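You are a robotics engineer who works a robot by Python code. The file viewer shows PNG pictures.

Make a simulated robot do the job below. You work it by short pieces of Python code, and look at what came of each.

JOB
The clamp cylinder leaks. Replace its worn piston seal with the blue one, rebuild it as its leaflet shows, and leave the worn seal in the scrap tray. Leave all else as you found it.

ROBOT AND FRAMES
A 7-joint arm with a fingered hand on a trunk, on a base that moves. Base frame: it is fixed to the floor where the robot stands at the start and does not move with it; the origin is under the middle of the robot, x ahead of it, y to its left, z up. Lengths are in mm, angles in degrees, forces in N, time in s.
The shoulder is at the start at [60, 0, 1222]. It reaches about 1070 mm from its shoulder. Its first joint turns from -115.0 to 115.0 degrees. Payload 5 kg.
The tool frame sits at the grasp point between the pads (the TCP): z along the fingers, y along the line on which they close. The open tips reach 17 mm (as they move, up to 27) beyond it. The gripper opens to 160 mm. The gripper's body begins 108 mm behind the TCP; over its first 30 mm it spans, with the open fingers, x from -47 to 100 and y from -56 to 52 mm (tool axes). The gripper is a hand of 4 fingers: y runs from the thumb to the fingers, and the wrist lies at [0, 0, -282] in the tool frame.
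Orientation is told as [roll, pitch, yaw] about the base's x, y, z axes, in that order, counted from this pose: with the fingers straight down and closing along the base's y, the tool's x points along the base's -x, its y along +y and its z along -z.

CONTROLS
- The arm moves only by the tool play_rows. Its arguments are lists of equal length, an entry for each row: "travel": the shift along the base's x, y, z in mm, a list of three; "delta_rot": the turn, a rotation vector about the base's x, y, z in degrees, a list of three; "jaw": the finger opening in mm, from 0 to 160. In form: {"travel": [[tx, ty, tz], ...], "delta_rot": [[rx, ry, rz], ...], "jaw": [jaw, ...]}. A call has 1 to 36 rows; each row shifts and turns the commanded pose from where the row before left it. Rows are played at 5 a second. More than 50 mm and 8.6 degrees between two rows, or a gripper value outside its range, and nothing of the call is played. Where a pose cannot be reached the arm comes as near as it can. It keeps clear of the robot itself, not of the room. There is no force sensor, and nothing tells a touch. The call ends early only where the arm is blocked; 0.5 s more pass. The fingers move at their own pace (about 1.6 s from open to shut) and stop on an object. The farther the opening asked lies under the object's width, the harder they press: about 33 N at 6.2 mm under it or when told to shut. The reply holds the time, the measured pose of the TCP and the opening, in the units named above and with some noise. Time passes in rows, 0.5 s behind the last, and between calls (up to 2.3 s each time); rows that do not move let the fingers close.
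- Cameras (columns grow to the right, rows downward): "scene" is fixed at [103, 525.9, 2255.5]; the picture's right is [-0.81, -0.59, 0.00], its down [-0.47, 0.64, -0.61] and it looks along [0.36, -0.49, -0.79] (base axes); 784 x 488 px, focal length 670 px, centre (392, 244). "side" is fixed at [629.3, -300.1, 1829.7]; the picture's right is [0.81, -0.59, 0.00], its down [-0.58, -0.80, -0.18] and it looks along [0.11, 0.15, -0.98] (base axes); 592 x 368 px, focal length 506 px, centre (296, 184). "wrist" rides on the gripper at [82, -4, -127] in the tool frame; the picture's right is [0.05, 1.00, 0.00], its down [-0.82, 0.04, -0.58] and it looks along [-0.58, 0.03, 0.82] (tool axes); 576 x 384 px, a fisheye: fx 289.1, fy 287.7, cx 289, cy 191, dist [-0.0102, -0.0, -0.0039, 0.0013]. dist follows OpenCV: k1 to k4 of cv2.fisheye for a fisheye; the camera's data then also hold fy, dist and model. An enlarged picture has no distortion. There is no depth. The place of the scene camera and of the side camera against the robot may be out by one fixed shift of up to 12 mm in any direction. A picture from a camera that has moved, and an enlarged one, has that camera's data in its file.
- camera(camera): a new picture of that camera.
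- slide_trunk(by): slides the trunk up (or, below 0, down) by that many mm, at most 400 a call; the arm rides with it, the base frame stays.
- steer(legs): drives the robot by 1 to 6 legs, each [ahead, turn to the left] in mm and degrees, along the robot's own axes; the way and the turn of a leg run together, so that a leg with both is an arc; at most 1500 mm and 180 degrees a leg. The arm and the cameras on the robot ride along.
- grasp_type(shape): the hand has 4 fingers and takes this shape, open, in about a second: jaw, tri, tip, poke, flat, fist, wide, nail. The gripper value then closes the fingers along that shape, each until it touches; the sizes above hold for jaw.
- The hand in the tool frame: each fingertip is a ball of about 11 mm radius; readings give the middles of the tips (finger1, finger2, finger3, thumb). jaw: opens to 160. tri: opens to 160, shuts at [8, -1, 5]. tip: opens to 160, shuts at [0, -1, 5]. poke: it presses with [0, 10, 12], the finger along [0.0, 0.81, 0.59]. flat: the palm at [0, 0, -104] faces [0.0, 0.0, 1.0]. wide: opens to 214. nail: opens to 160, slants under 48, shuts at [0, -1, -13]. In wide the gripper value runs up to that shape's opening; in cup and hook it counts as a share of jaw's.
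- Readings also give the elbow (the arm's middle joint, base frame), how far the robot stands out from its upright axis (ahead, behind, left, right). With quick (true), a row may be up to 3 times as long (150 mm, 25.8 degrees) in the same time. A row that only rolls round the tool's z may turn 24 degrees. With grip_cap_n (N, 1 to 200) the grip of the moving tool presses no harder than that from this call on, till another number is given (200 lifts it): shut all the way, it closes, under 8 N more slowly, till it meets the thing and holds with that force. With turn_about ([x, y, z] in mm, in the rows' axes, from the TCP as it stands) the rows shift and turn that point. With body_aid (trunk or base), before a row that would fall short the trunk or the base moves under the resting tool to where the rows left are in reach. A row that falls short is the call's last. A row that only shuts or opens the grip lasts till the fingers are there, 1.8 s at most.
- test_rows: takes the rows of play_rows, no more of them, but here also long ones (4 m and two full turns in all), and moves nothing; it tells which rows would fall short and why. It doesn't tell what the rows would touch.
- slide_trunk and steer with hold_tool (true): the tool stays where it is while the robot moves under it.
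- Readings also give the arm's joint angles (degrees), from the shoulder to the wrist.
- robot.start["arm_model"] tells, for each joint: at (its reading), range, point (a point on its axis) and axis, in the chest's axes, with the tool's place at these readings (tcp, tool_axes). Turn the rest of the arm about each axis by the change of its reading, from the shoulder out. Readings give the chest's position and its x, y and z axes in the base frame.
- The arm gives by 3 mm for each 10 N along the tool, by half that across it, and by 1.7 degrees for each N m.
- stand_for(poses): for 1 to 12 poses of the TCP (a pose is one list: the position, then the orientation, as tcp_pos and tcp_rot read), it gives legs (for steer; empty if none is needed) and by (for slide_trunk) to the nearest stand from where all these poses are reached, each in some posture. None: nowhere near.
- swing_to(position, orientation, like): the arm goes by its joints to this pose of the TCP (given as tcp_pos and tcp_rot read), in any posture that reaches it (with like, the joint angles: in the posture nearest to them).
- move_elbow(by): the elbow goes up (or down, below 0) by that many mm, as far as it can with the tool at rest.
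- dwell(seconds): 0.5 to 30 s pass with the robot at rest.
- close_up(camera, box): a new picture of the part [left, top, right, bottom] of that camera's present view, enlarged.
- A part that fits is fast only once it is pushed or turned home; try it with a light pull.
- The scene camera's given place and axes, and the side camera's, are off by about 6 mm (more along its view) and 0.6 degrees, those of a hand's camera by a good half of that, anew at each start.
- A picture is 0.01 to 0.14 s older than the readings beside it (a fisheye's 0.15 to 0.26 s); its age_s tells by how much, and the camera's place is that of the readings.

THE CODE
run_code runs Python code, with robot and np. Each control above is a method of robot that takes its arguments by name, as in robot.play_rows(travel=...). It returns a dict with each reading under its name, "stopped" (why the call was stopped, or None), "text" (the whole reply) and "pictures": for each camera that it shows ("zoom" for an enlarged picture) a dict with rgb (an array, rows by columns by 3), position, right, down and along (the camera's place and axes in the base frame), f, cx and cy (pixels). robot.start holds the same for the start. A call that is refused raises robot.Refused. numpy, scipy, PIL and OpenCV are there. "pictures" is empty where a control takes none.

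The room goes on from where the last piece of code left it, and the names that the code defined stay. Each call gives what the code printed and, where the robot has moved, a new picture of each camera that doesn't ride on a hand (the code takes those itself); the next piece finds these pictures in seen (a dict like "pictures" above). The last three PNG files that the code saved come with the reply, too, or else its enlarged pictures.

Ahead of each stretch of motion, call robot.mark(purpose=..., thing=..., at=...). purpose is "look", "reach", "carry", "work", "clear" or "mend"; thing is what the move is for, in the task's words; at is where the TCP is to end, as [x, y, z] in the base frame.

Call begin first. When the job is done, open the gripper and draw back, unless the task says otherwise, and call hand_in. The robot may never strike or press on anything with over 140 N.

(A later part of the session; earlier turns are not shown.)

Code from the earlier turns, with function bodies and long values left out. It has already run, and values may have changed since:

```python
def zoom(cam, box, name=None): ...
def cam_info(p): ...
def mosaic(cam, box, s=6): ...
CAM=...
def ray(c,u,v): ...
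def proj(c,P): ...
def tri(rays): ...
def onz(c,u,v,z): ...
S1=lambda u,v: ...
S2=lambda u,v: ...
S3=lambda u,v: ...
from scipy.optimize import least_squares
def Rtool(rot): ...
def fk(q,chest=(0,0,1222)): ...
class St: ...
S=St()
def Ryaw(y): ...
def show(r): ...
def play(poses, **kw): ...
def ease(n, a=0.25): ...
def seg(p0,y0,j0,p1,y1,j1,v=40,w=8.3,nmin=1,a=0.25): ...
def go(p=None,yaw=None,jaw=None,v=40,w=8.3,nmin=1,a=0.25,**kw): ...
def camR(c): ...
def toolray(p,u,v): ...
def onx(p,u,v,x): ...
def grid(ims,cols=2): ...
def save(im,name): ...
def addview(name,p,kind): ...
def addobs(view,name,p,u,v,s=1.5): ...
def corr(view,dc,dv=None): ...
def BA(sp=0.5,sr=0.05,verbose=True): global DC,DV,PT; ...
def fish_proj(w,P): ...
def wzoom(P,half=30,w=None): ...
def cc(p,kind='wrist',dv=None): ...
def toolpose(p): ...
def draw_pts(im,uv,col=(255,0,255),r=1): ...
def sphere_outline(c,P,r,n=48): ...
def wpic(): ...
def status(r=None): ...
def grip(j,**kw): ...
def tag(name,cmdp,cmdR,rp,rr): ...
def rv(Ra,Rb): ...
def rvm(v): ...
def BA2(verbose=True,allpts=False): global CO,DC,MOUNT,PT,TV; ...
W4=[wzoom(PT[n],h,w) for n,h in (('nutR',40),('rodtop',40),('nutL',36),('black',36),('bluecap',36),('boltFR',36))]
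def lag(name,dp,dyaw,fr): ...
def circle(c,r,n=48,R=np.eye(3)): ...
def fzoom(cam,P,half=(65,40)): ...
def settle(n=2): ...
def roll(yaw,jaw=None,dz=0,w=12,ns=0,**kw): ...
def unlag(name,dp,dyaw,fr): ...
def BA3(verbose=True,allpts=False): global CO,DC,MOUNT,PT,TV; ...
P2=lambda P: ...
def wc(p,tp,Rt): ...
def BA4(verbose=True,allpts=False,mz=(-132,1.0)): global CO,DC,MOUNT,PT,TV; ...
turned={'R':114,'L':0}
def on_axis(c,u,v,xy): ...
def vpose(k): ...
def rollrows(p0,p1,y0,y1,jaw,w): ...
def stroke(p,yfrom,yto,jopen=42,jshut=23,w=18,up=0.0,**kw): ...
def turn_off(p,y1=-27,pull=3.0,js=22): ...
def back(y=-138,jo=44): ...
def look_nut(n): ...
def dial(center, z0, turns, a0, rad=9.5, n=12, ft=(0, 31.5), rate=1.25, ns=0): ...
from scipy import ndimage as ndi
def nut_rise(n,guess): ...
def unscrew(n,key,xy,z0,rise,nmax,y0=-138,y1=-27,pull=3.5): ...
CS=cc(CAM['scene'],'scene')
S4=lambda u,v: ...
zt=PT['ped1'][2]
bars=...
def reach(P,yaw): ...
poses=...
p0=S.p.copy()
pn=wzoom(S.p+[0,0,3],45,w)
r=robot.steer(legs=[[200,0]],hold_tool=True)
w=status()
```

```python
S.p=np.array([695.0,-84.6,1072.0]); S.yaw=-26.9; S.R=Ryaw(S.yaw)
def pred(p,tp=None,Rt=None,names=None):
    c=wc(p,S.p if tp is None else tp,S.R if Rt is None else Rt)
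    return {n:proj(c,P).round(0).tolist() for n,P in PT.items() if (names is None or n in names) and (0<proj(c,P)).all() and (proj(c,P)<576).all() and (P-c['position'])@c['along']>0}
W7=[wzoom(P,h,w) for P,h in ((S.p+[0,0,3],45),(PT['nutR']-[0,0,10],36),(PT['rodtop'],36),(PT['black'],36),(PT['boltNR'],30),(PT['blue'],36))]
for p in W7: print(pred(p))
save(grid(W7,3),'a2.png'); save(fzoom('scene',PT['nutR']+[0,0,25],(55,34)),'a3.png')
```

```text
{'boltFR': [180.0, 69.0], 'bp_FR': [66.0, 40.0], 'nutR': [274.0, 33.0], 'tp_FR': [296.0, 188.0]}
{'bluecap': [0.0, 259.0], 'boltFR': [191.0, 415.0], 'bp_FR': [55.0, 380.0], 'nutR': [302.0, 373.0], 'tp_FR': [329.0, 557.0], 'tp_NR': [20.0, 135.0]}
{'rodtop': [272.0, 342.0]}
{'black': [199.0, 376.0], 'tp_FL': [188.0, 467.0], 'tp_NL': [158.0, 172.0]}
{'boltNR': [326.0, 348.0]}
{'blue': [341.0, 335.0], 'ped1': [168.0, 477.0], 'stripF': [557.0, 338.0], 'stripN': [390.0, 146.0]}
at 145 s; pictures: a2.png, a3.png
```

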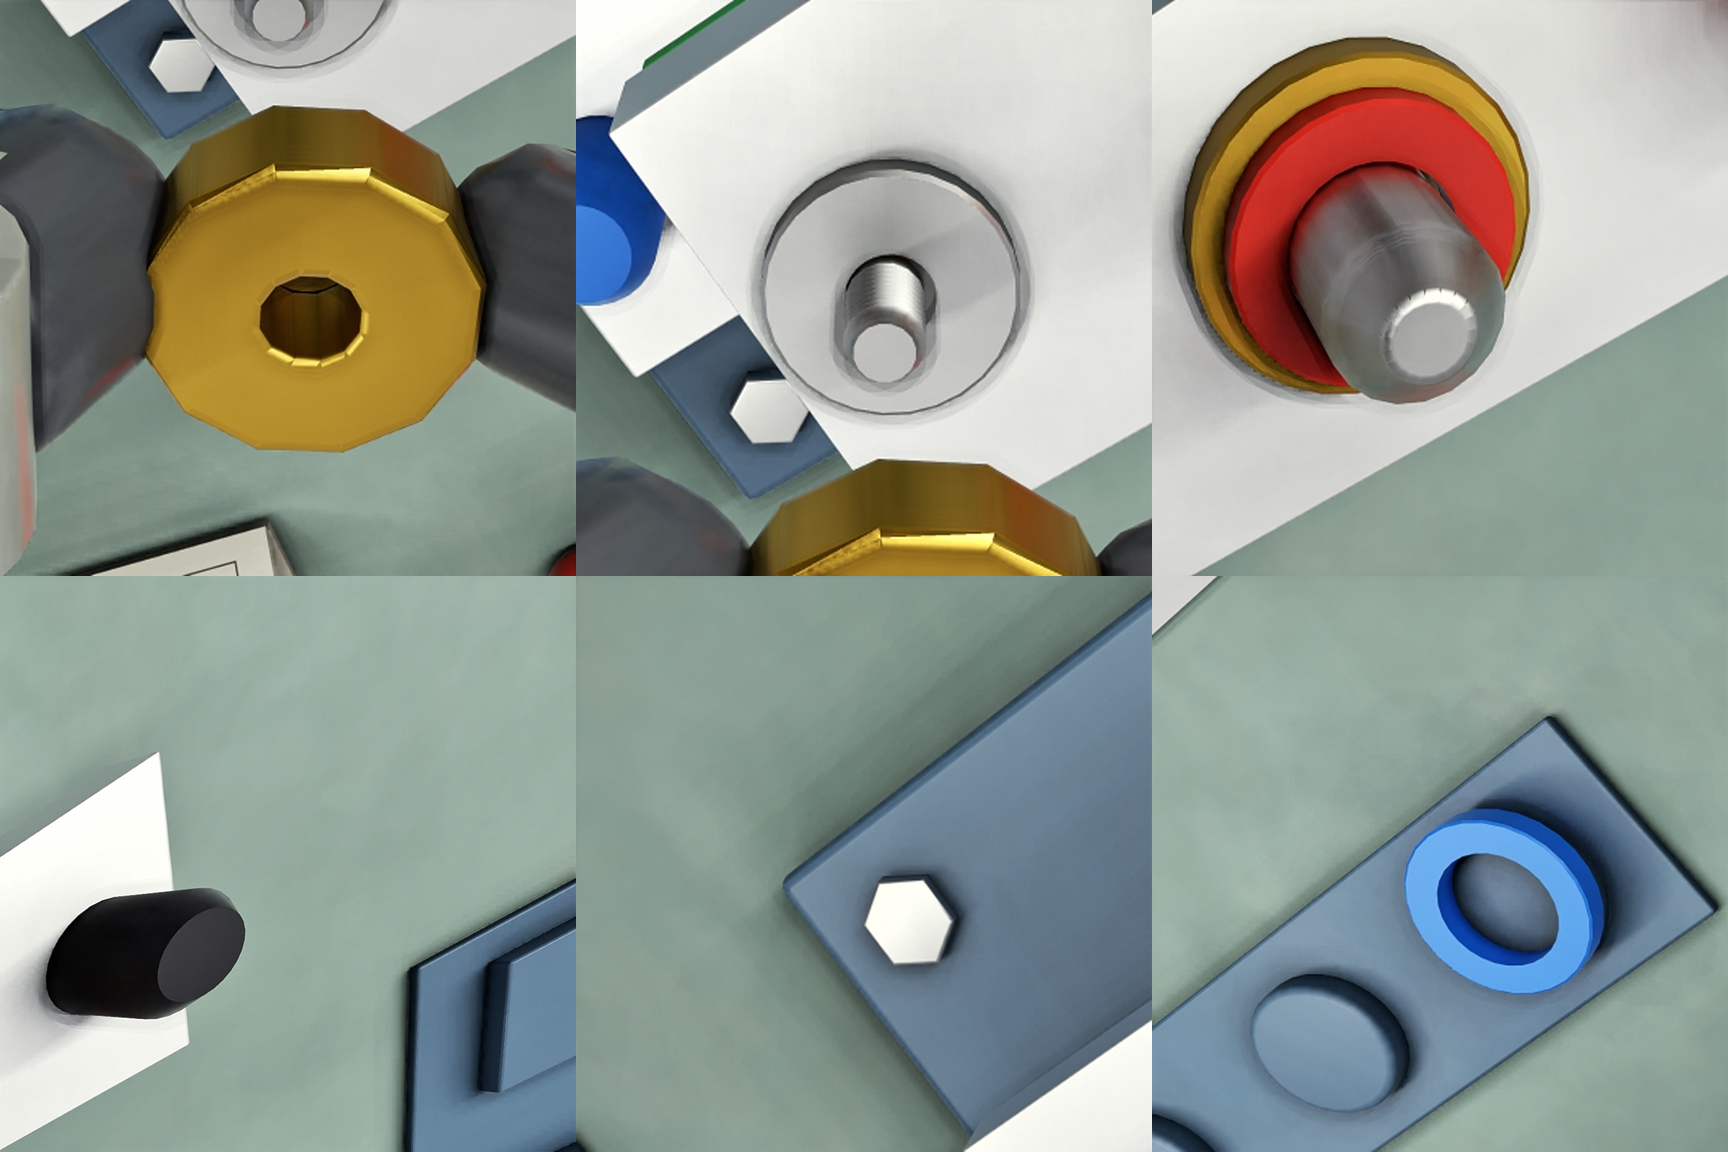

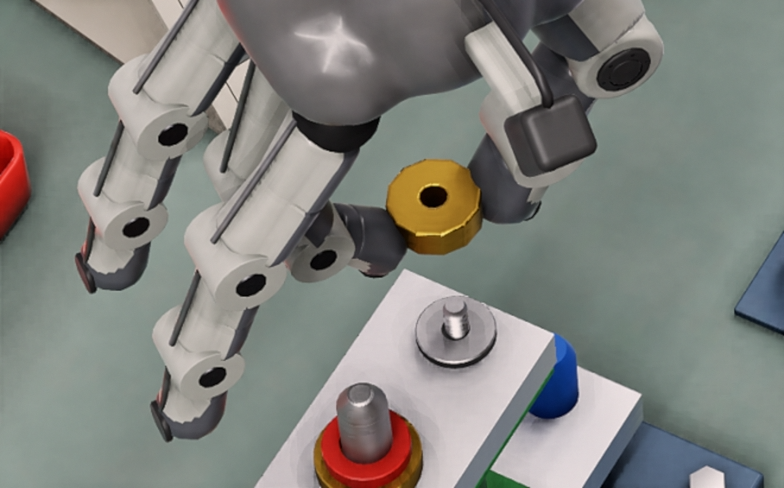

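```python
def resect(obs,tp0=None,R0_=None,verbose=True,sp=3.0,sr=0.5):
    tp0=S.p if tp0 is None else tp0; R0_=S.R if R0_ is None else R0_
    def f(x):
        tp=tp0+x[:3];Rt=rvm(x[3:])@R0_; res=[]
        for p,P,u,v in obs:
            P=PT[P] if isinstance(P,str) else P
            c=wc(p,tp,Rt); dist=np.linalg.norm(P-c['position']); s=np.hypot(1.5,0.2*p['f']/dist)
            res+=list((proj(c,P)-[u,v])/s)
        return np.array(res+list(x[:3]/sp)+list(x[3:]/sr))
    s=least_squares(f,np.zeros(6),loss='soft_l1')
    if verbose: print('true-cmd',s.x.round(2),'res',s.fun[:-6].round(1))
    return tp0+s.x[:3],rvm(s.x[3:])@R0_
tp,Rt=resect([(W7[1],'boltFR',194,411),(W7[1],'bp_FR',61,376),(W7[2],'rodtop',277,337),(W7[3],'black',201,378),(W7[3],'tp_NL',159,176),(W7[3],'tp_FL',189,467),(W7[4],'boltNR',332,345),(W7[5],'blue',346,332),(W7[5],'stripN',396,143),(W7[5],'stripF',562,334)])
c=wc(W7[1],tp,Rt); tieR=on_axis(c,308,352,PT['nutR']); print('tie top',tieR, tieR-PT['nutR'])
def fit_circle3d(c,uv,z=None,r=None,x0=None):
    # horizontal circle from rim pixels
    uv=np.array(uv,float)
    def f(x):
        zz=z if z is not None else x[2]; rr=r if r is not None else x[2]
        P=np.array([onz(c,u,v,zz) for u,v in uv]); return np.hypot(P[:,0]-x[0],P[:,1]-x[1])-rr
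    s=least_squares(f,x0); return s.x,np.abs(s.fun).max()
for z in(1001,1002): print('washer',z,fit_circle3d(c,[(190,293),(442,290),(314,413),(316,170),(405,378),(226,380)],z=z,x0=[694,-87,13]))
print('tie top r',fit_circle3d(c,[(277,352),(340,352),(308,322),(308,383)],z=tieR[2],x0=[694,-87,3]))
# held nut in tool frame
ct=wc(W7[0],np.zeros(3),np.eye(3))
NUTV=[(275,164),(371,167),(449,210),(484,287),(475,359),(421,421),(343,452),(259,447),(186,412),(147,351),(147,275),(189,209)]
def fit_poly(ct,uv,Rr,x0):
    k=len(uv)
    def f(x):
        R=rvm([x[3],x[4],0]); res=[]
        for i,(u,v) in enumerate(uv):
            a=np.radians(x[5]+i*360/k); res+=list(proj(ct,x[:3]+R@np.array([Rr*np.cos(a),Rr*np.sin(a),0]))-[u,v])
        return np.array(res)
    s=least_squares(f,x0); return s.x.round(2),np.abs(s.fun).max().round(1)
for Rr in(15,15.5): print(Rr,fit_poly(ct,NUTV,Rr,[0,0,-3,0,0,-15]))
# radius from the seated nut (view w4)
c4=wc(W4[0],*vpose('w4')); print(fit_circle3d(c4,[(337,208),(436,221),(516,396),(402,524),(310,537),(223,510),(125,367),(155,290),(234,226)],z=PT['nutR'][2],x0=[694,-87,15]))
```

```text
true-cmd [-0.29 -0.66  1.04 -0.04 -0.01  0.08] res [ 0.7  0.4 -0.2  0.2  0.3  0.7 -0.7 -0.6  0.1 -0.8 -0.5  0.5  0.7 -0.2
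 -0.  -0.5 -0.3 -0.3 -0.3  0.2]
tie top [ 693.85063601  -87.68140661 1016.0174441 ] [-0.09741881 -0.21268728 -3.52635007]
washer 1001 (array([694.7773783 , -87.35952695,  12.8527555 ]), np.float64(0.23791607575679663))
washer 1002 (array([694.39293904, -87.18710281,  12.78966713]), np.float64(0.23674825284838086))
tie top r (array([693.94276304, -87.67136569,   3.05041466]), np.float64(0.06785241628390004))
15 (array([ -1.62,   0.73,  -1.83,   1.88,  -0.96, -14.86]), np.float64(3.7))
15.5 (array([ -4.5 ,   0.95,   2.5 ,   1.88,  -0.96, -14.86]), np.float64(3.7))
(array([694.51237547, -87.4157922 ,  14.8945712 ]), np.float64(0.7759290737745062))
at 145 s; pictures: none, as the robot has not moved
```

```python
def path(pts,yaws=None,jaws=None,v=40,w=8.3,a=0.2,blend=25,vend=None):
    # polyline with rounded corners; yaws/jaws: values at the points; returns rows with eased speed
    pts=[S.p]+[np.array(p,float) for p in pts]; n=len(pts)
    yaws=[S.yaw]+list(yaws if yaws is not None else [S.yaw]*(n-1)); jaws=[S.jaw]+list(jaws if jaws is not None else [S.jaw]*(n-1))
    vs=list(v) if np.ndim(v) else [v]*(n-1)
    X=np.array([list(p)+[y,j] for p,y,j in zip(pts,yaws,jaws)])
    dur=np.array([max(np.linalg.norm(X[i+1,:3]-X[i,:3])/vs[i],abs(X[i+1,3]-X[i,3])/w,0.3) for i in range(n-1)])
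    tk=np.concatenate([[0],np.cumsum(dur)]); dt=0.02; win=int(2.0/dt)
    t=np.arange(-2.0,tk[-1]+2.0+dt,dt); Y=np.stack([np.interp(t,tk,X[:,k]) for k in range(5)],1)
    Y=ndi.uniform_filter1d(Y,win,axis=0,mode='nearest')
    N=int(np.ceil(tk[-1]+2.0)); ts=np.linspace(-1.0,tk[-1]+1.0,N+1)[1:]
    Z=np.stack([np.interp(ts,t,Y[:,k]) for k in range(5)],1); Z[-1]=X[-1]
    return [(z[:3],Ryaw(z[3]),z[4]) for z in Z],yaws[-1]
def fly(pts,yaws=None,jaws=None,extra=[],v=40,w=8.3,**kw):
    rows,y=path(pts,yaws,jaws,v,w); r=play(rows+extra,**kw); S.yaw=y; show(r); return r
OFF=np.array([0.4,0.5,-0.8])
robot.mark(purpose='carry',thing='right nut to its pedestal',at=[699,-450,875])
P=PT['ped3']+OFF
r=fly([[697,-230,1040],P+[0,0,55],P+[0,0,25],P+[0,0,16]],[-50,-81,-81,-81],v=[45,45,20,6])
w=status()
save(grid([wzoom(S.p-[0,0,5],70,w),fzoom('scene',PT['ped3']+[0,0,15],(55,34)),fzoom('side',PT['ped3'],(49,30))],3),'a1.png')
```

```text
t 148.4 pos [698.2, -449.4, 878.1] rot [0.0, 0.2, -81.0] gap 25.0 stopped None
  cmd [ 699.5 -449.8  876.1] -81 tips [[30.2, 94.7, 4.6], [0.9, 21.3, 5.1], [-30.5, 95.5, 3.6], [0.2, -22.9, 3.4]] q [60.9, 55.8, 22.3, 83.9, -39.9, 53.2, -52.1] chest [199.6, 1.2, 1221.4]
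  cam-derived tcp [ 698.3 -451.7  878.1] rot [ -0.02   0.14 -80.98] minus cmd [-1.1 -1.9  1.9]
at 148 s; pictures: scene, side
```

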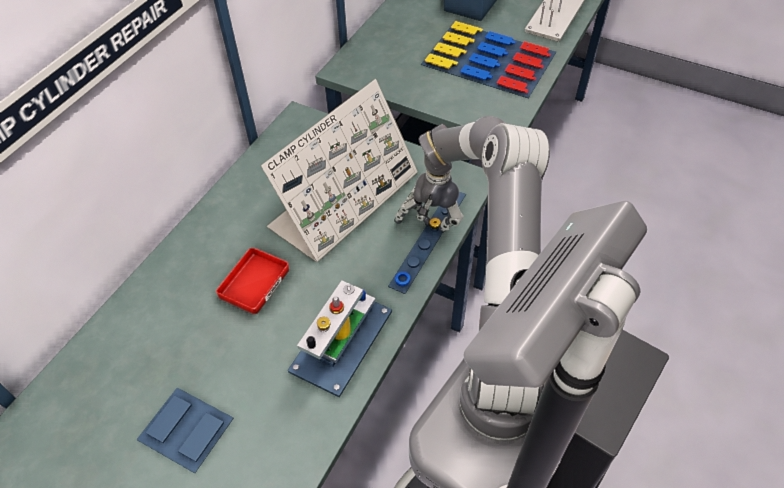

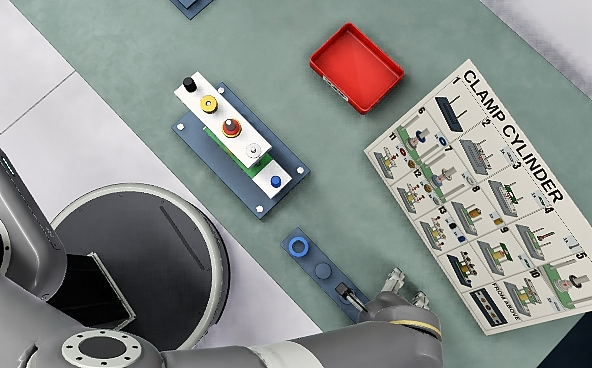

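View /workdir/runs/start0/a1.png

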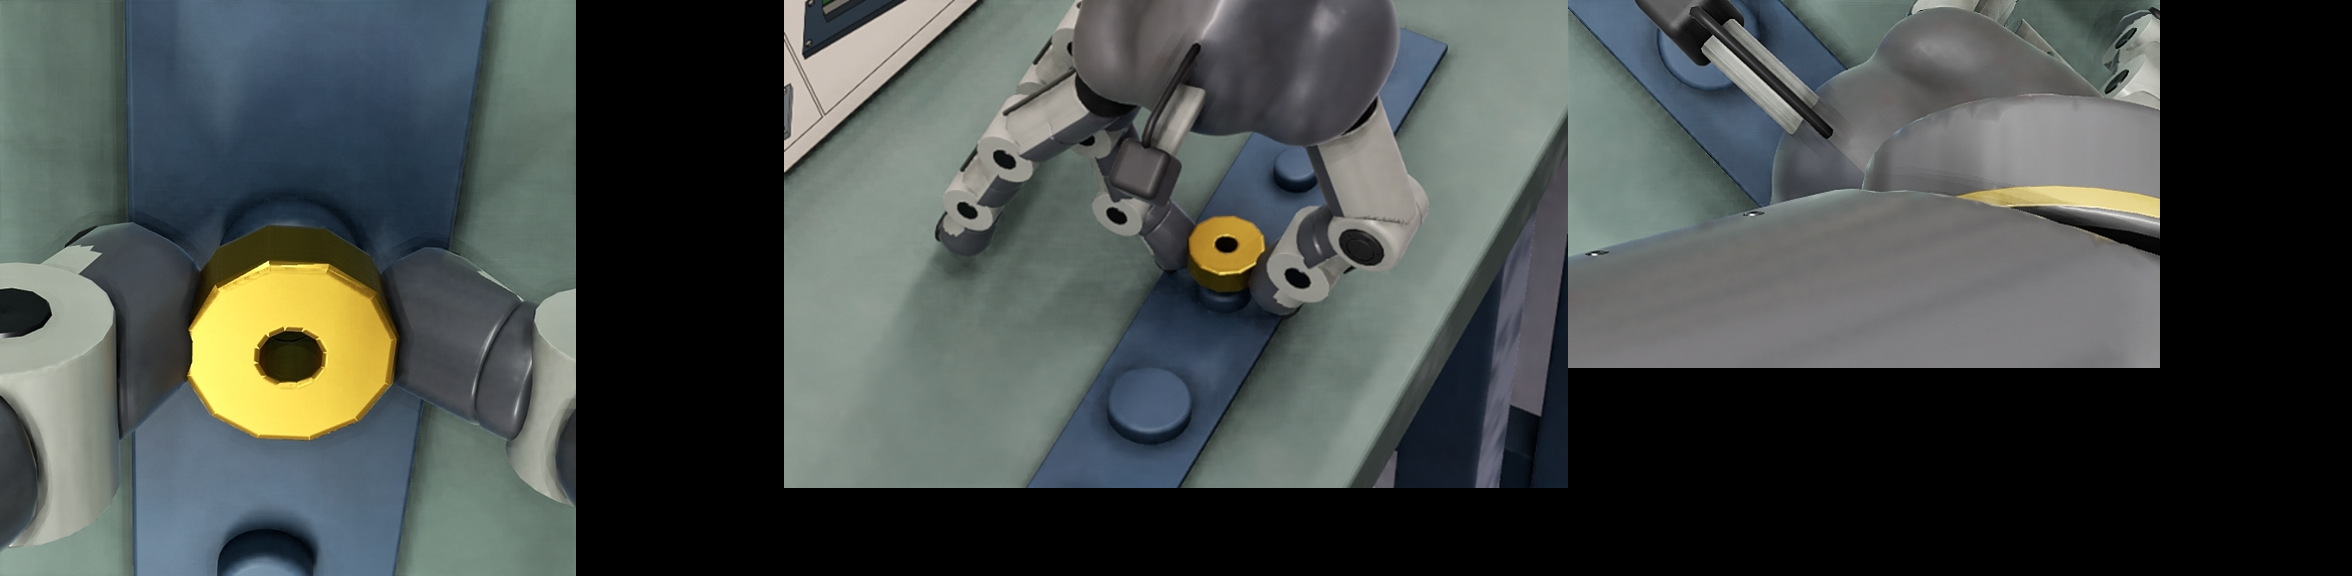

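```python
p=fzoom('scene',PT['ped3']+[0,0,15],(55,34)); print('nut top',on_axis(cc(p,'scene'),442,244,PT['ped3']), PT['ped3'])
p1=S.p+[0.3,0.3,-3.2]
r=play([(S.p+[0.2,0.2,-2],S.R,15),(p1,S.R,15),(p1+[0,0,-0.1],S.R,15)]); show(r)
p=fzoom('scene',PT['ped3']+[0,0,15],(55,34)); save(grid([wzoom(S.p-[0,0,5],70),p]),'a1.png')
```

```text
nut top [ 699.11366733 -450.30994686  882.83541454] [ 699.08696947 -450.32625861  860.94531146]
t 149.4 pos [699.3, -450.6, 875.4] rot [0.1, 0.2, -80.9] gap 23.8 stopped None
  cmd [ 699.8 -449.5  872.8] -81 tips [[30.2, 94.7, 4.6], [-0.9, 20.9, 5.9], [-30.5, 95.5, 3.6], [0.2, -22.9, 3.4]] q [60.8, 56.0, 22.2, 83.9, -39.8, 52.7, -51.9] chest [199.5, 1.4, 1221.5]
at 149 s; pictures: scene, side, a1.png
```

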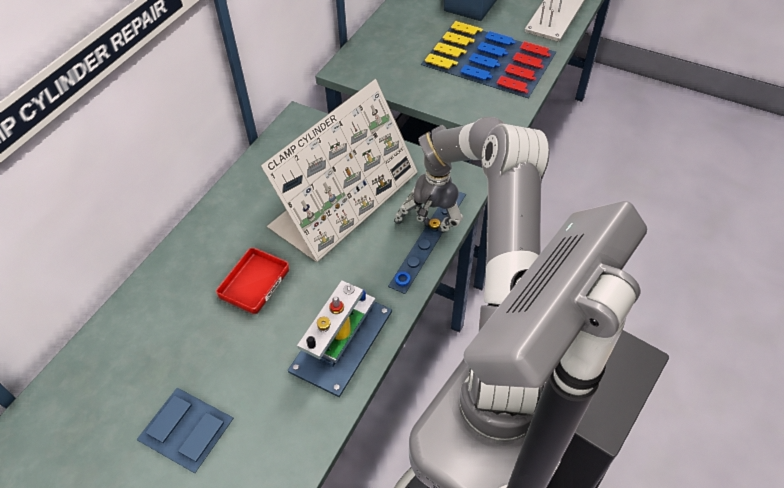

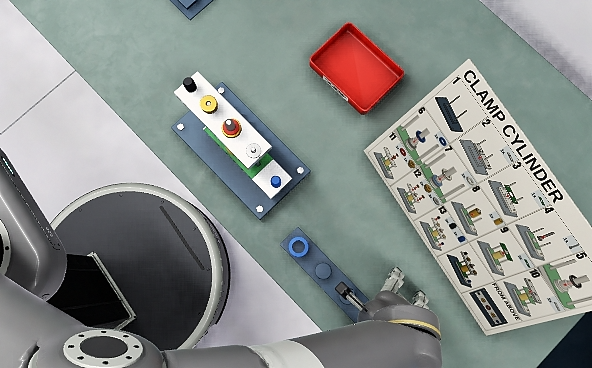

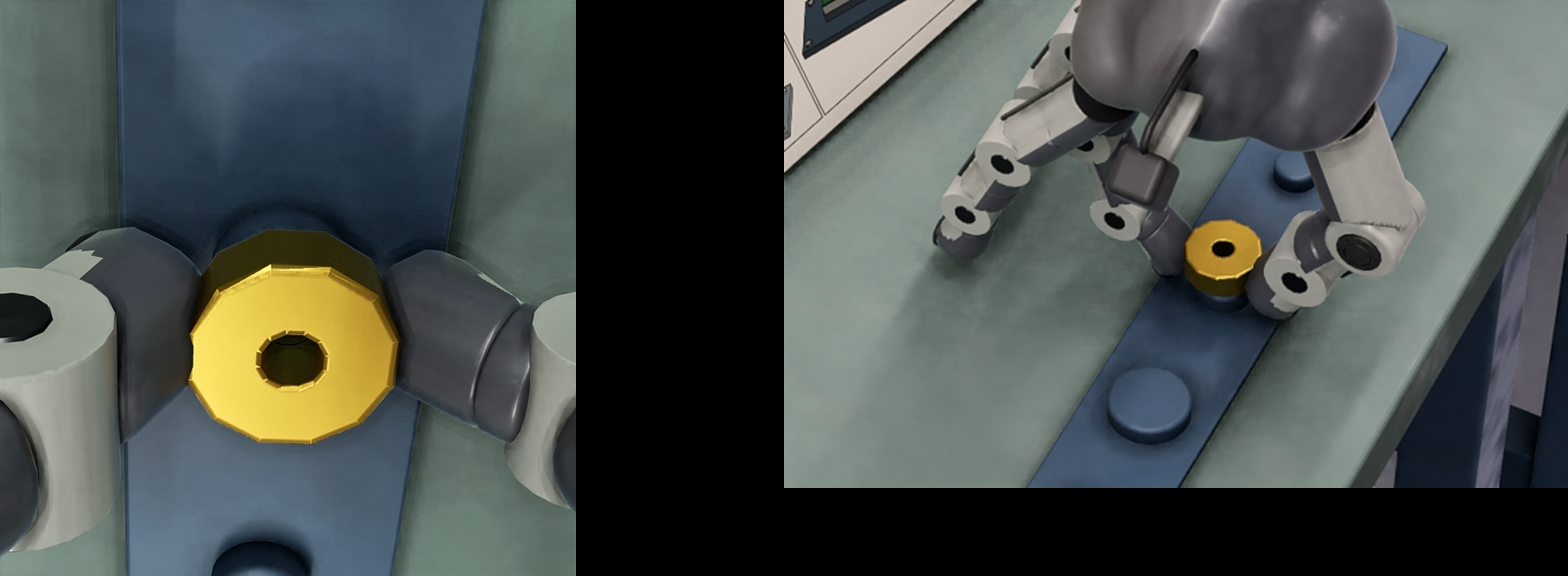

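```python
robot.mark(purpose='clear',thing='right nut on its pedestal',at=[699,-450,910])
r=play([(S.p,S.R,46)])
robot.mark(purpose='reach',thing='left nut of the clamp cylinder',at=[677,21,1016])
NL=PT['nutL']+OFF
r=fly([S.p+[0,0,40],[692,-300,1040],[684,-150,1085],[NL[0],NL[1],1085],[NL[0],NL[1],1040],[NL[0],NL[1],1018]],[-81,-100,-115,-136,-136,-136],[46]*6,v=[25,45,45,45,25,9])
r=robot.dwell(seconds=0.5); w=status()
W8=[wzoom(P,h,w) for P,h in ((PT['nutL'],60),(PT['rodtop'],40),(PT['black'],40),(PT['boltFR'],30),(PT['boltFL'],30))]
for p in W8: print(pred(p))
save(grid(W8,3),'a1.png'); save(grid([fzoom('scene',PT['nutL']+[0,0,5],(55,34)),fzoom('side',PT['ped3'],(49,30))]),'a2.png')
```

```text
t 155.2 pos [678.5, 22.8, 1018.6] rot [0.0, -0.1, -136.4] gap 45.9 stopped None
  cmd [ 677.7   21.9 1018. ] -136 tips [[30.7, 122.5, -11.8], [-0.1, 32.7, 6.1], [-30.3, 124.7, -15.6], [-0.2, -36.4, 3.9]] q [25.0, 18.2, 30.9, 125.8, -26.7, 45.9, 50.8] chest [199.5, 1.5, 1221.8]
  cam-derived tcp [ 678.2   22.5 1019.8] rot [   0.03   -0.13 -136.31] minus cmd [0.4 0.6 1.8]
{'nutL': [301.0, 301.0]}
{'bluecap': [555.0, 22.0], 'boltNR': [262.0, 29.0], 'bp_NR': [427.0, 54.0], 'rodtop': [272.0, 278.0], 'stripN': [413.0, 202.0], 'tp_NR': [413.0, 390.0]}
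{'black': [347.0, 326.0], 'boltNL': [365.0, 139.0], 'tp_NL': [136.0, 334.0]}
{'boltFR': [259.0, 329.0], 'bp_FR': [210.0, 565.0]}
{'boltFL': [311.0, 240.0]}
at 156 s; pictures: scene, side, a1.png, a2.png
```

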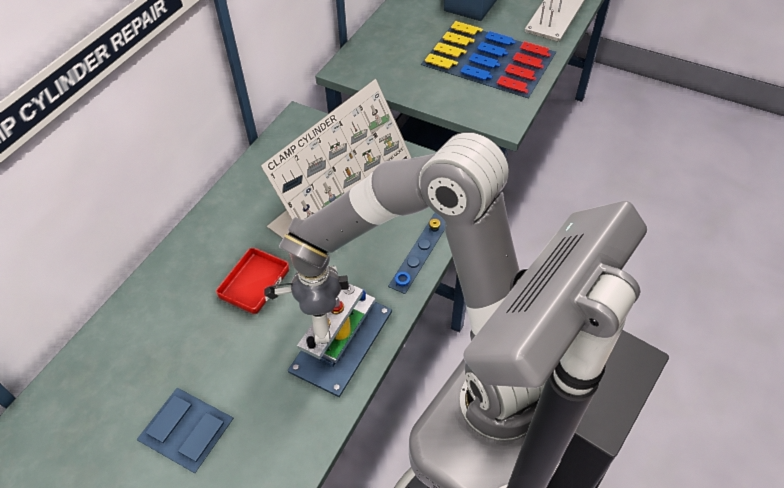

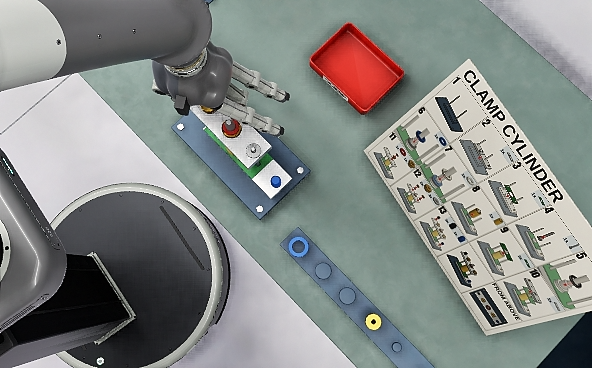

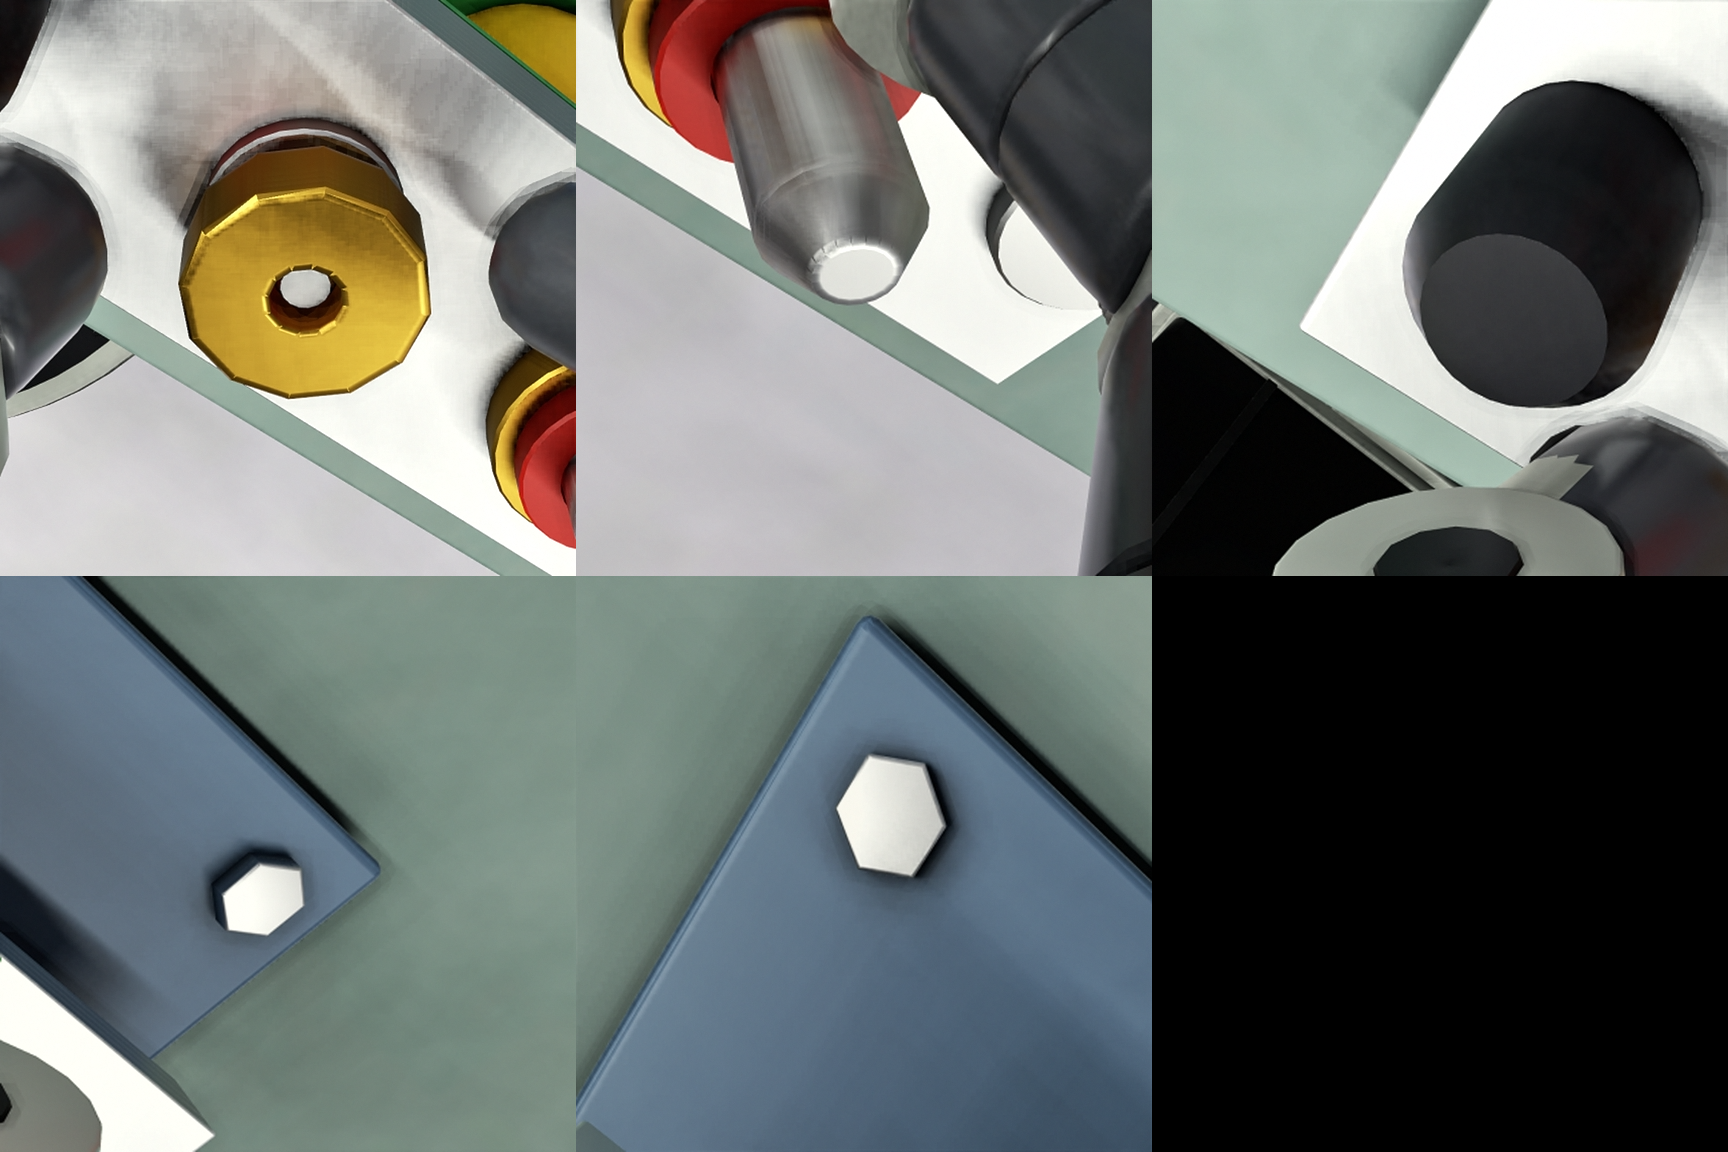

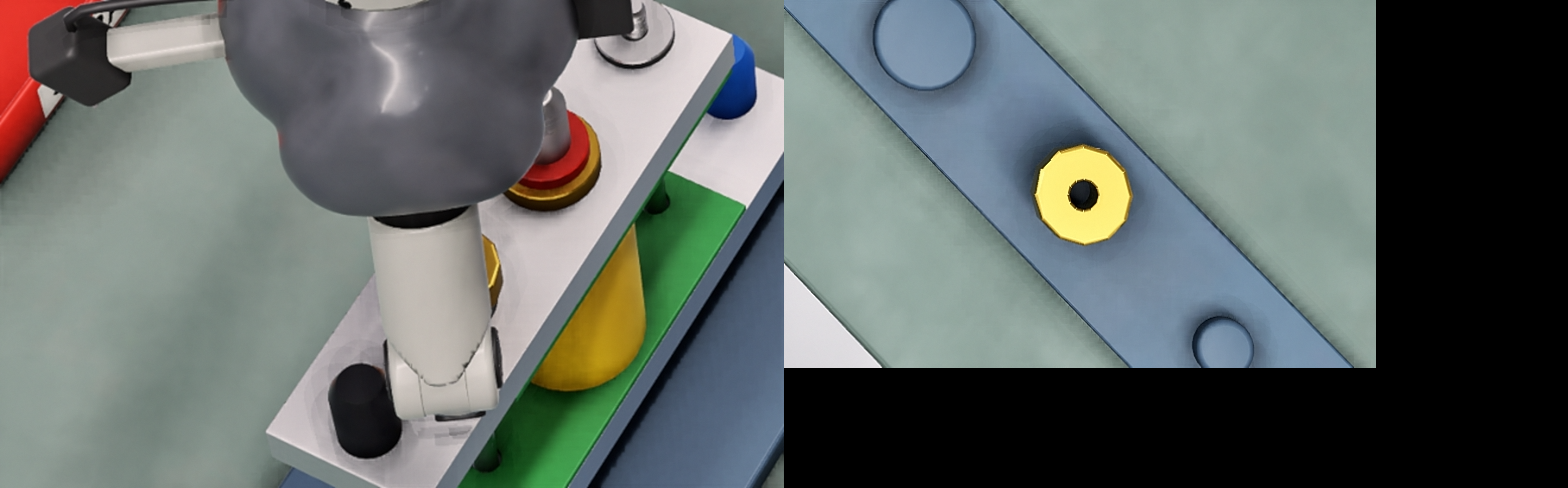

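```python
tp,Rt=resect([(W8[0],'nutL',305,301),(W8[1],'rodtop',278,272),(W8[1],'tp_NR',421,383),(W8[2],'black',361,320),(W8[2],'tp_NL',148,327),(W8[3],'boltFR',263,323),(W8[4],'boltFL',315,240)])
print(Rt.T@(PT['nutL']-tp))
NLc=S.p+(PT['nutL']-tp); print(NLc)
robot.mark(purpose='work',thing='left nut of the clamp cylinder',at=[677,21,1016])
p1=np.array([NLc[0],NLc[1],1015.6])
r=play([(p1,S.R,44),(p1,S.R,15)]); show(r)
assert np.linalg.norm(np.array(r['tcp_pos'])-p1)<4 and 21<r['finger_gap']<33
r=play(rollrows(p1,p1,S.yaw,-25,15,11)); S.yaw=-25; show(r); turned['L']=111
p=look_nut('nutL'); print(nut_rise('nutL',0.4)[0])
```

```text
true-cmd [-0.61  0.44  0.85  0.   -0.02 -0.14] res [ 1.  -1.9  0.6 -0.9 -0.8 -0.1 -0.7  0.5 -0.4  1.8  0.1  0.6  0.4 -0.2]
[-0.50076437  0.82072484 -0.57974723]
[ 677.919471     20.95871111 1018.57980017]
t 157.9 pos [676.8, 22.1, 1016.1] rot [0.1, -0.2, -136.5] gap 24.6 stopped None
  cmd [ 677.9   21.  1015.6] -136 tips [[30.4, 103.8, 1.4], [0.0, 20.5, 4.9], [-29.6, 97.0, 4.5], [0.6, -22.8, 2.5]] q [24.9, 18.4, 30.7, 126.0, -26.9, 45.2, 51.1] chest [199.5, 1.6, 1221.8]
t 160.8 pos [676.5, 21.7, 1016.6] rot [0.3, 0.2, -25.3] gap 24.8 stopped None
  cmd [ 677.9   21.  1015.6] -25 tips [[29.7, 94.2, 3.7], [0.0, 20.5, 4.9], [-29.9, 93.8, 5.5], [0.6, -22.8, 2.5]] q [45.1, 25.0, 53.9, 125.9, -42.7, 49.7, -48.8] chest [199.8, 0.8, 1221.9]
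  cam-derived tcp [ 678.2   21.6 1016. ] rot [  0.31   0.03 -25.2 ] minus cmd [0.3 0.7 0.4]
2041.5 295.2 353.2 {'R': 1446, 'L': 111}
[0.21041208 0.23825166 0.57625177]
at 161 s; pictures: scene, side, a1.png
```

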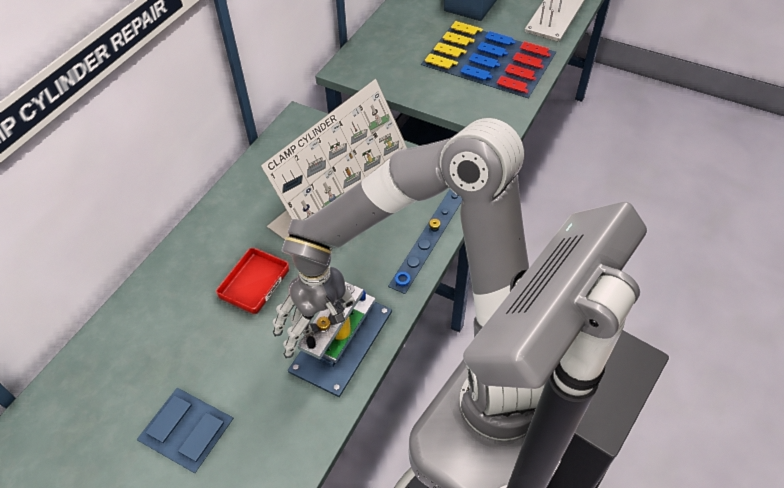

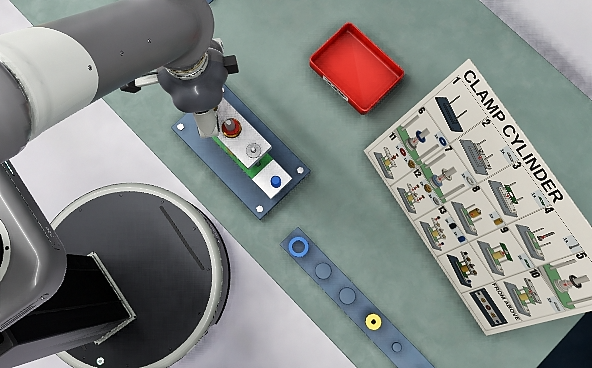

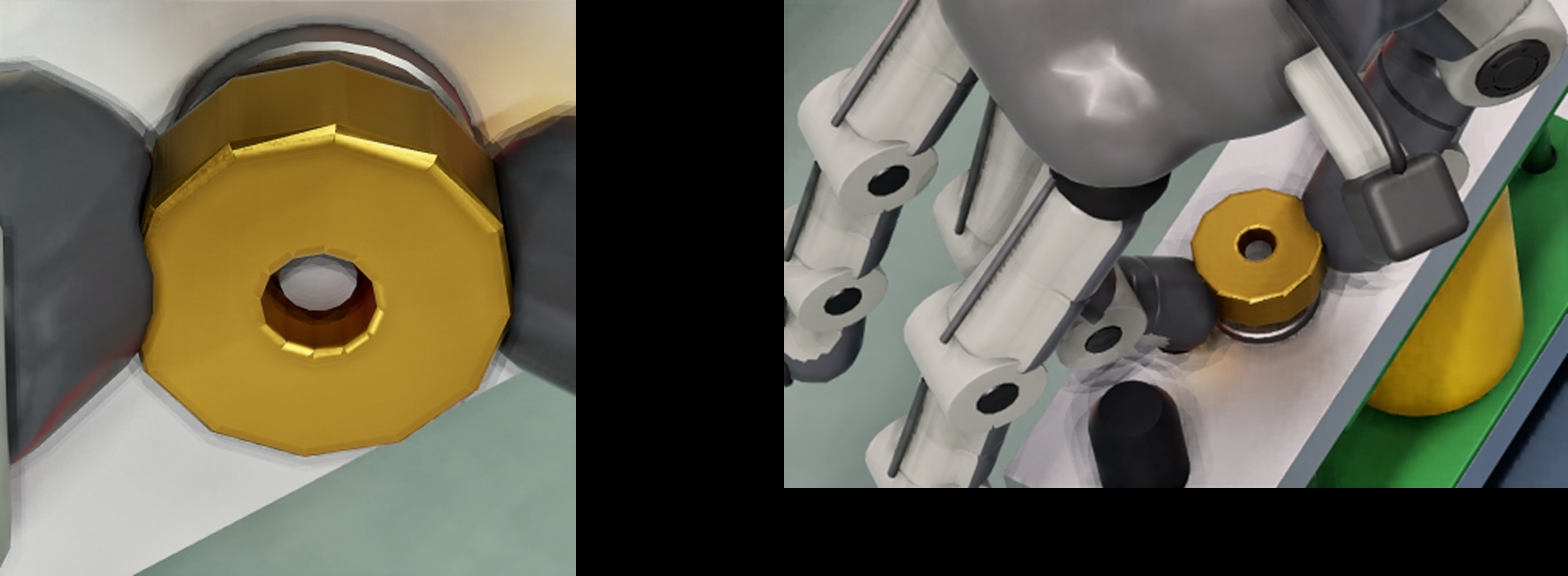

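```python
def swing(pg,y,jo=44,lift=3.0,w=14):
    rr=rollrows(S.p,S.p,S.yaw,y,jo,w); up=np.array([pg[0],pg[1],pg[2]+lift])
    rows=[(S.p,S.R,jo)]+[(up,R,j) for _,R,j in rr[:-1]]+[(np.array(pg,float),rr[-1][1],jo)]
    r=play(rows); S.yaw=y
    if np.linalg.norm(np.array(r['tcp_pos'])-S.p)>4.5: show(r); raise Exception('off after swing')
    return r
def unscrew(n,key,xy,z0,rise,nmax,y0=-135,y1=-24):
    for i in range(nmax):
        p=np.array([xy[0],xy[1],z0+rise]); swing(p,y0)
        pull=3.5 if rise>4.3 else 0
        rows=[(p,S.R,15)]+rollrows(p,p,S.yaw,y1,15,12)
        if pull: rows+=[(p+[0,0,pull],Ryaw(y1),15),(p+[0,0,pull+0.1],Ryaw(y1),15)]
        r=play(rows); S.yaw=y1
        turned[key]+=y1-y0; d,_=nut_rise(n,rise+0.4)
        print(turned[key],'rise',None if d is None else d.round(2),'tcp-cmd',(np.array(r['tcp_pos'])-S.p).round(1),'gap',r['finger_gap'],'t',r['time_s'])
        if d is None: return rise,'lost'
        step=d[2]-rise; rise=d[2]
        if step>1.0: return rise,'free'
        if step<0.1 or np.linalg.norm(np.array(r['tcp_pos'])-S.p)>(6.5 if pull else 4): return rise,'odd'
    return rise,'more'
rise,st=unscrew('nutL','L',NLc,1015.5,0.58,4); print(rise,st); p=look_nut('nutL')
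```

```text
222 rise [0.21 0.24 0.94] tcp-cmd [ 0.5 -0.5 -0.4] gap 26.2 t 168.3
333 rise [0.22 0.25 1.35] tcp-cmd [ 0.6 -1.8  0.5] gap 24.9 t 175.3
444 rise [0.22 0.24 1.71] tcp-cmd [0.1 0.4 0.4] gap 23.1 t 182.3
555 rise [0.22 0.25 2.14] tcp-cmd [-0.   0.2  0.9] gap 24.2 t 189.4
2.1391170171669955 more
  cam-derived tcp [ 678.7   21.8 1018.6] rot [  0.32  -0.15 -23.84] minus cmd [0.8 0.9 1.4]
2038.2 302.1 382.3 {'R': 1446, 'L': 555}
at 189 s; pictures: scene, side, a1.png
```

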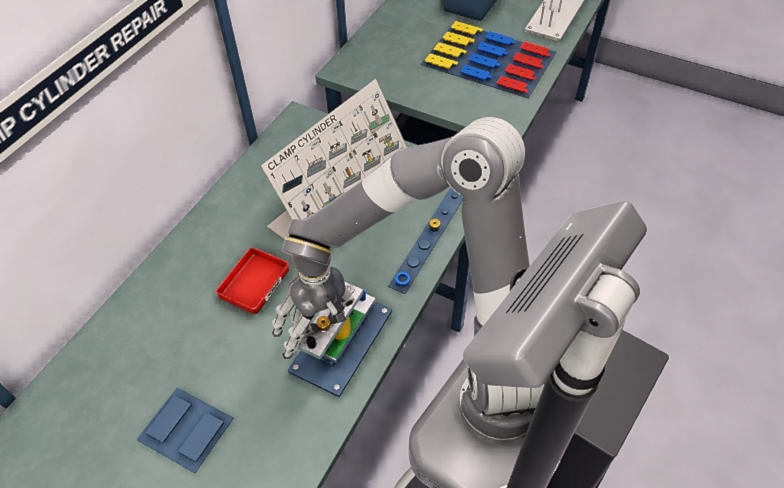

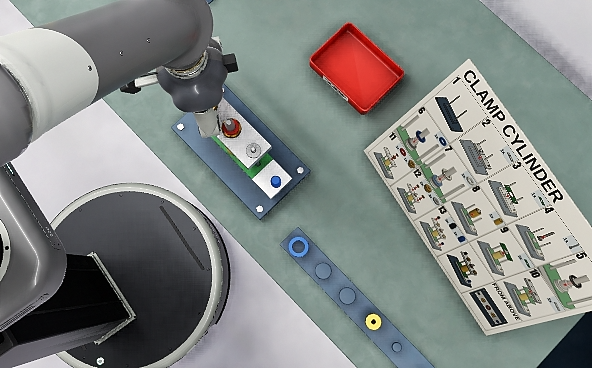

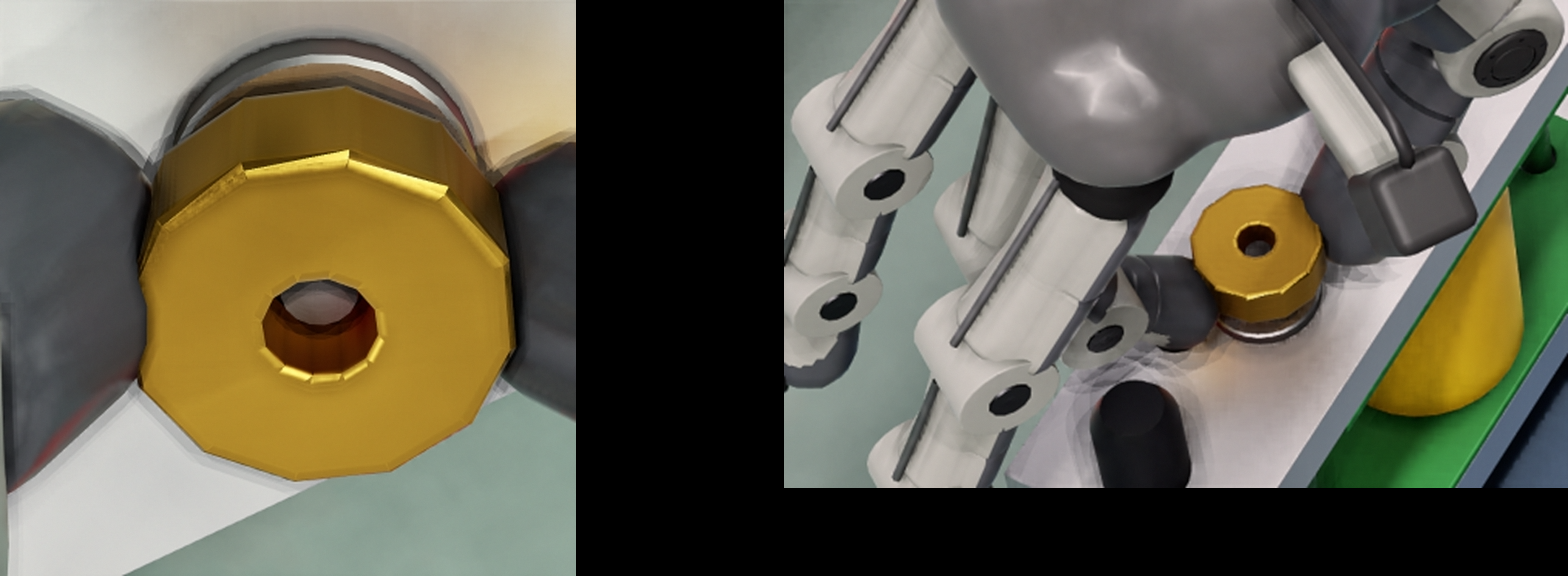

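```python
rise,st=unscrew('nutL','L',NLc,1015.5,rise,10); print(rise,st); p=look_nut('nutL')
```

```text
666 rise [0.22 0.24 2.54] tcp-cmd [-0.3  0.1 -0.8] gap 25.5 t 196.3
777 rise [0.22 0.25 2.92] tcp-cmd [-0.   1.1 -1. ] gap 25.2 t 203.1
888 rise [0.24 0.27 3.28] tcp-cmd [ 0.3 -0.3 -0.8] gap 24.0 t 210.1
999 rise [0.24 0.27 3.67] tcp-cmd [ 0.3 -1.6 -0.3] gap 25.3 t 217.1
1110 rise [0.23 0.26 4.09] tcp-cmd [-0.6 -0.6 -0.1] gap 25.3 t 224.2
1221 rise [0.23 0.26 4.44] tcp-cmd [-0.4 -0.7 -0.6] gap 25.9 t 231.6
1332 rise [0.23 0.26 4.84] tcp-cmd [-0.2 -0.7 -2.9] gap 23.6 t 239.2
1443 rise [-0.05 -0.05  9.56] tcp-cmd [-0.9  0.1  0.8] gap 26.5 t 246.5
9.560239874327749 free
  cam-derived tcp [ 677.6   20.4 1026.7] rot [  0.07  -0.24 -24.38] minus cmd [-0.3 -0.5  2.7]
2034.9 280.4 433.5 {'R': 1446, 'L': 1443}
at 247 s; pictures: scene, side, a1.png
```

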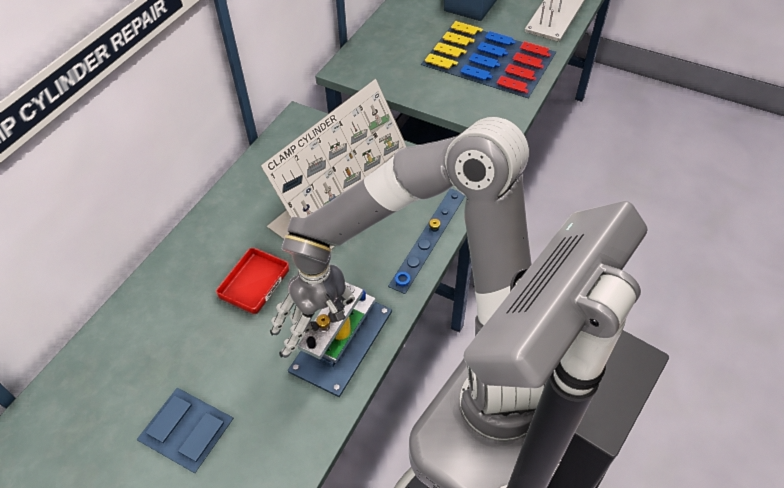

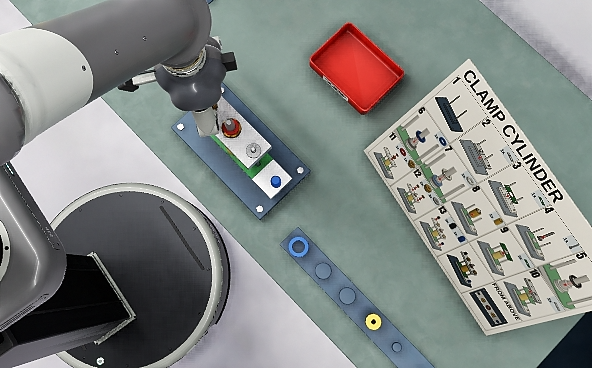

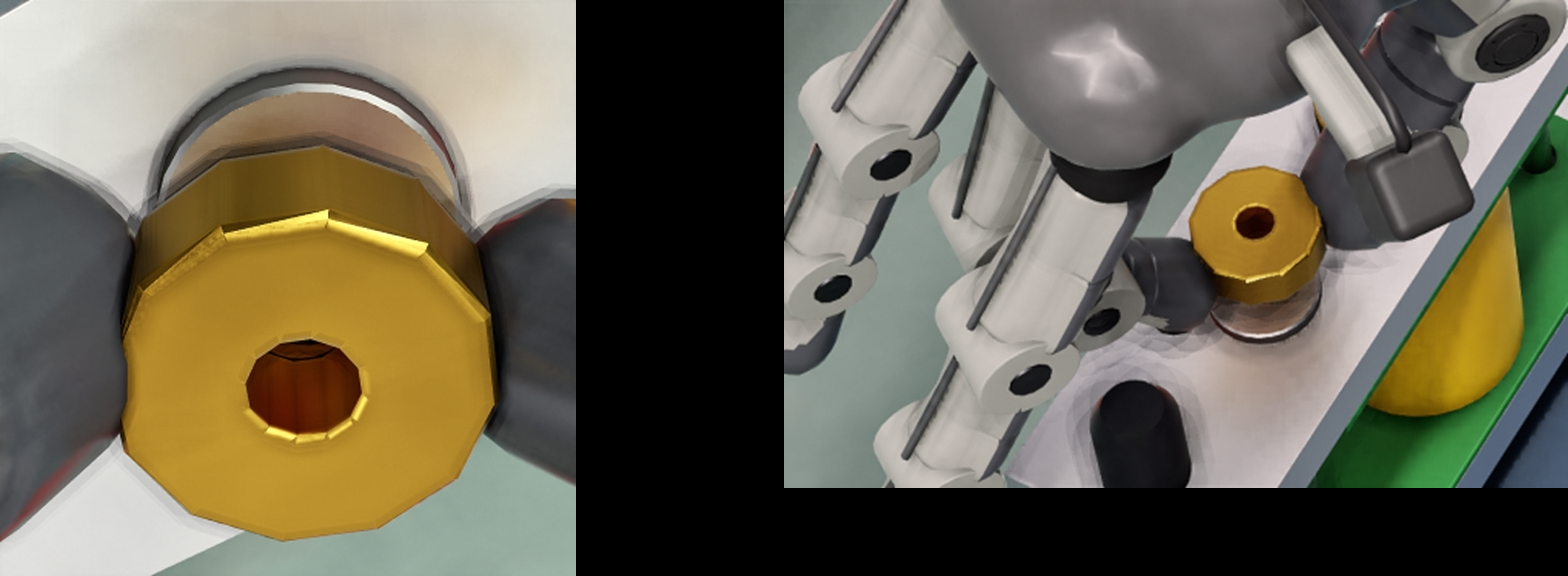

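```python
robot.mark(purpose='carry',thing='left nut to its pedestal',at=[709,-515,875])
P=PT['ped4']+[0.7,0.8,-1.5]
r=fly([S.p+[0,0,16],S.p+[0,0,58],[690,-170,1082],[705,-420,960],P+[0,0,55],P+[0,0,25],P+[0,0,14]],[-24,-24,-50,-81,-81,-81,-81],v=[8,25,45,45,40,20,5])
w=status()
save(grid([wzoom(S.p-[0,0,5],70,w),fzoom('scene',PT['ped4']+[0,0,15],(55,34))]),'a1.png')
```

```text
t 251.6 pos [707.7, -514.0, 874.6] rot [-0.1, 0.0, -81.5] gap 26.5 stopped None
  cmd [ 709.8 -514.1  873.4] -81 tips [[30.5, 103.3, 2.3], [0.0, 20.7, 4.9], [-29.9, 100.5, 3.2], [0.1, -22.5, 3.0]] q [64.5, 64.0, 27.6, 69.2, -48.1, 63.4, -57.8] chest [199.0, -0.9, 1221.5]
  cam-derived tcp [ 709.3 -516.2  874.8] rot [ -0.11   0.05 -81.37] minus cmd [-0.4 -2.1  1.4]
at 252 s; pictures: scene, side, a1.png
```

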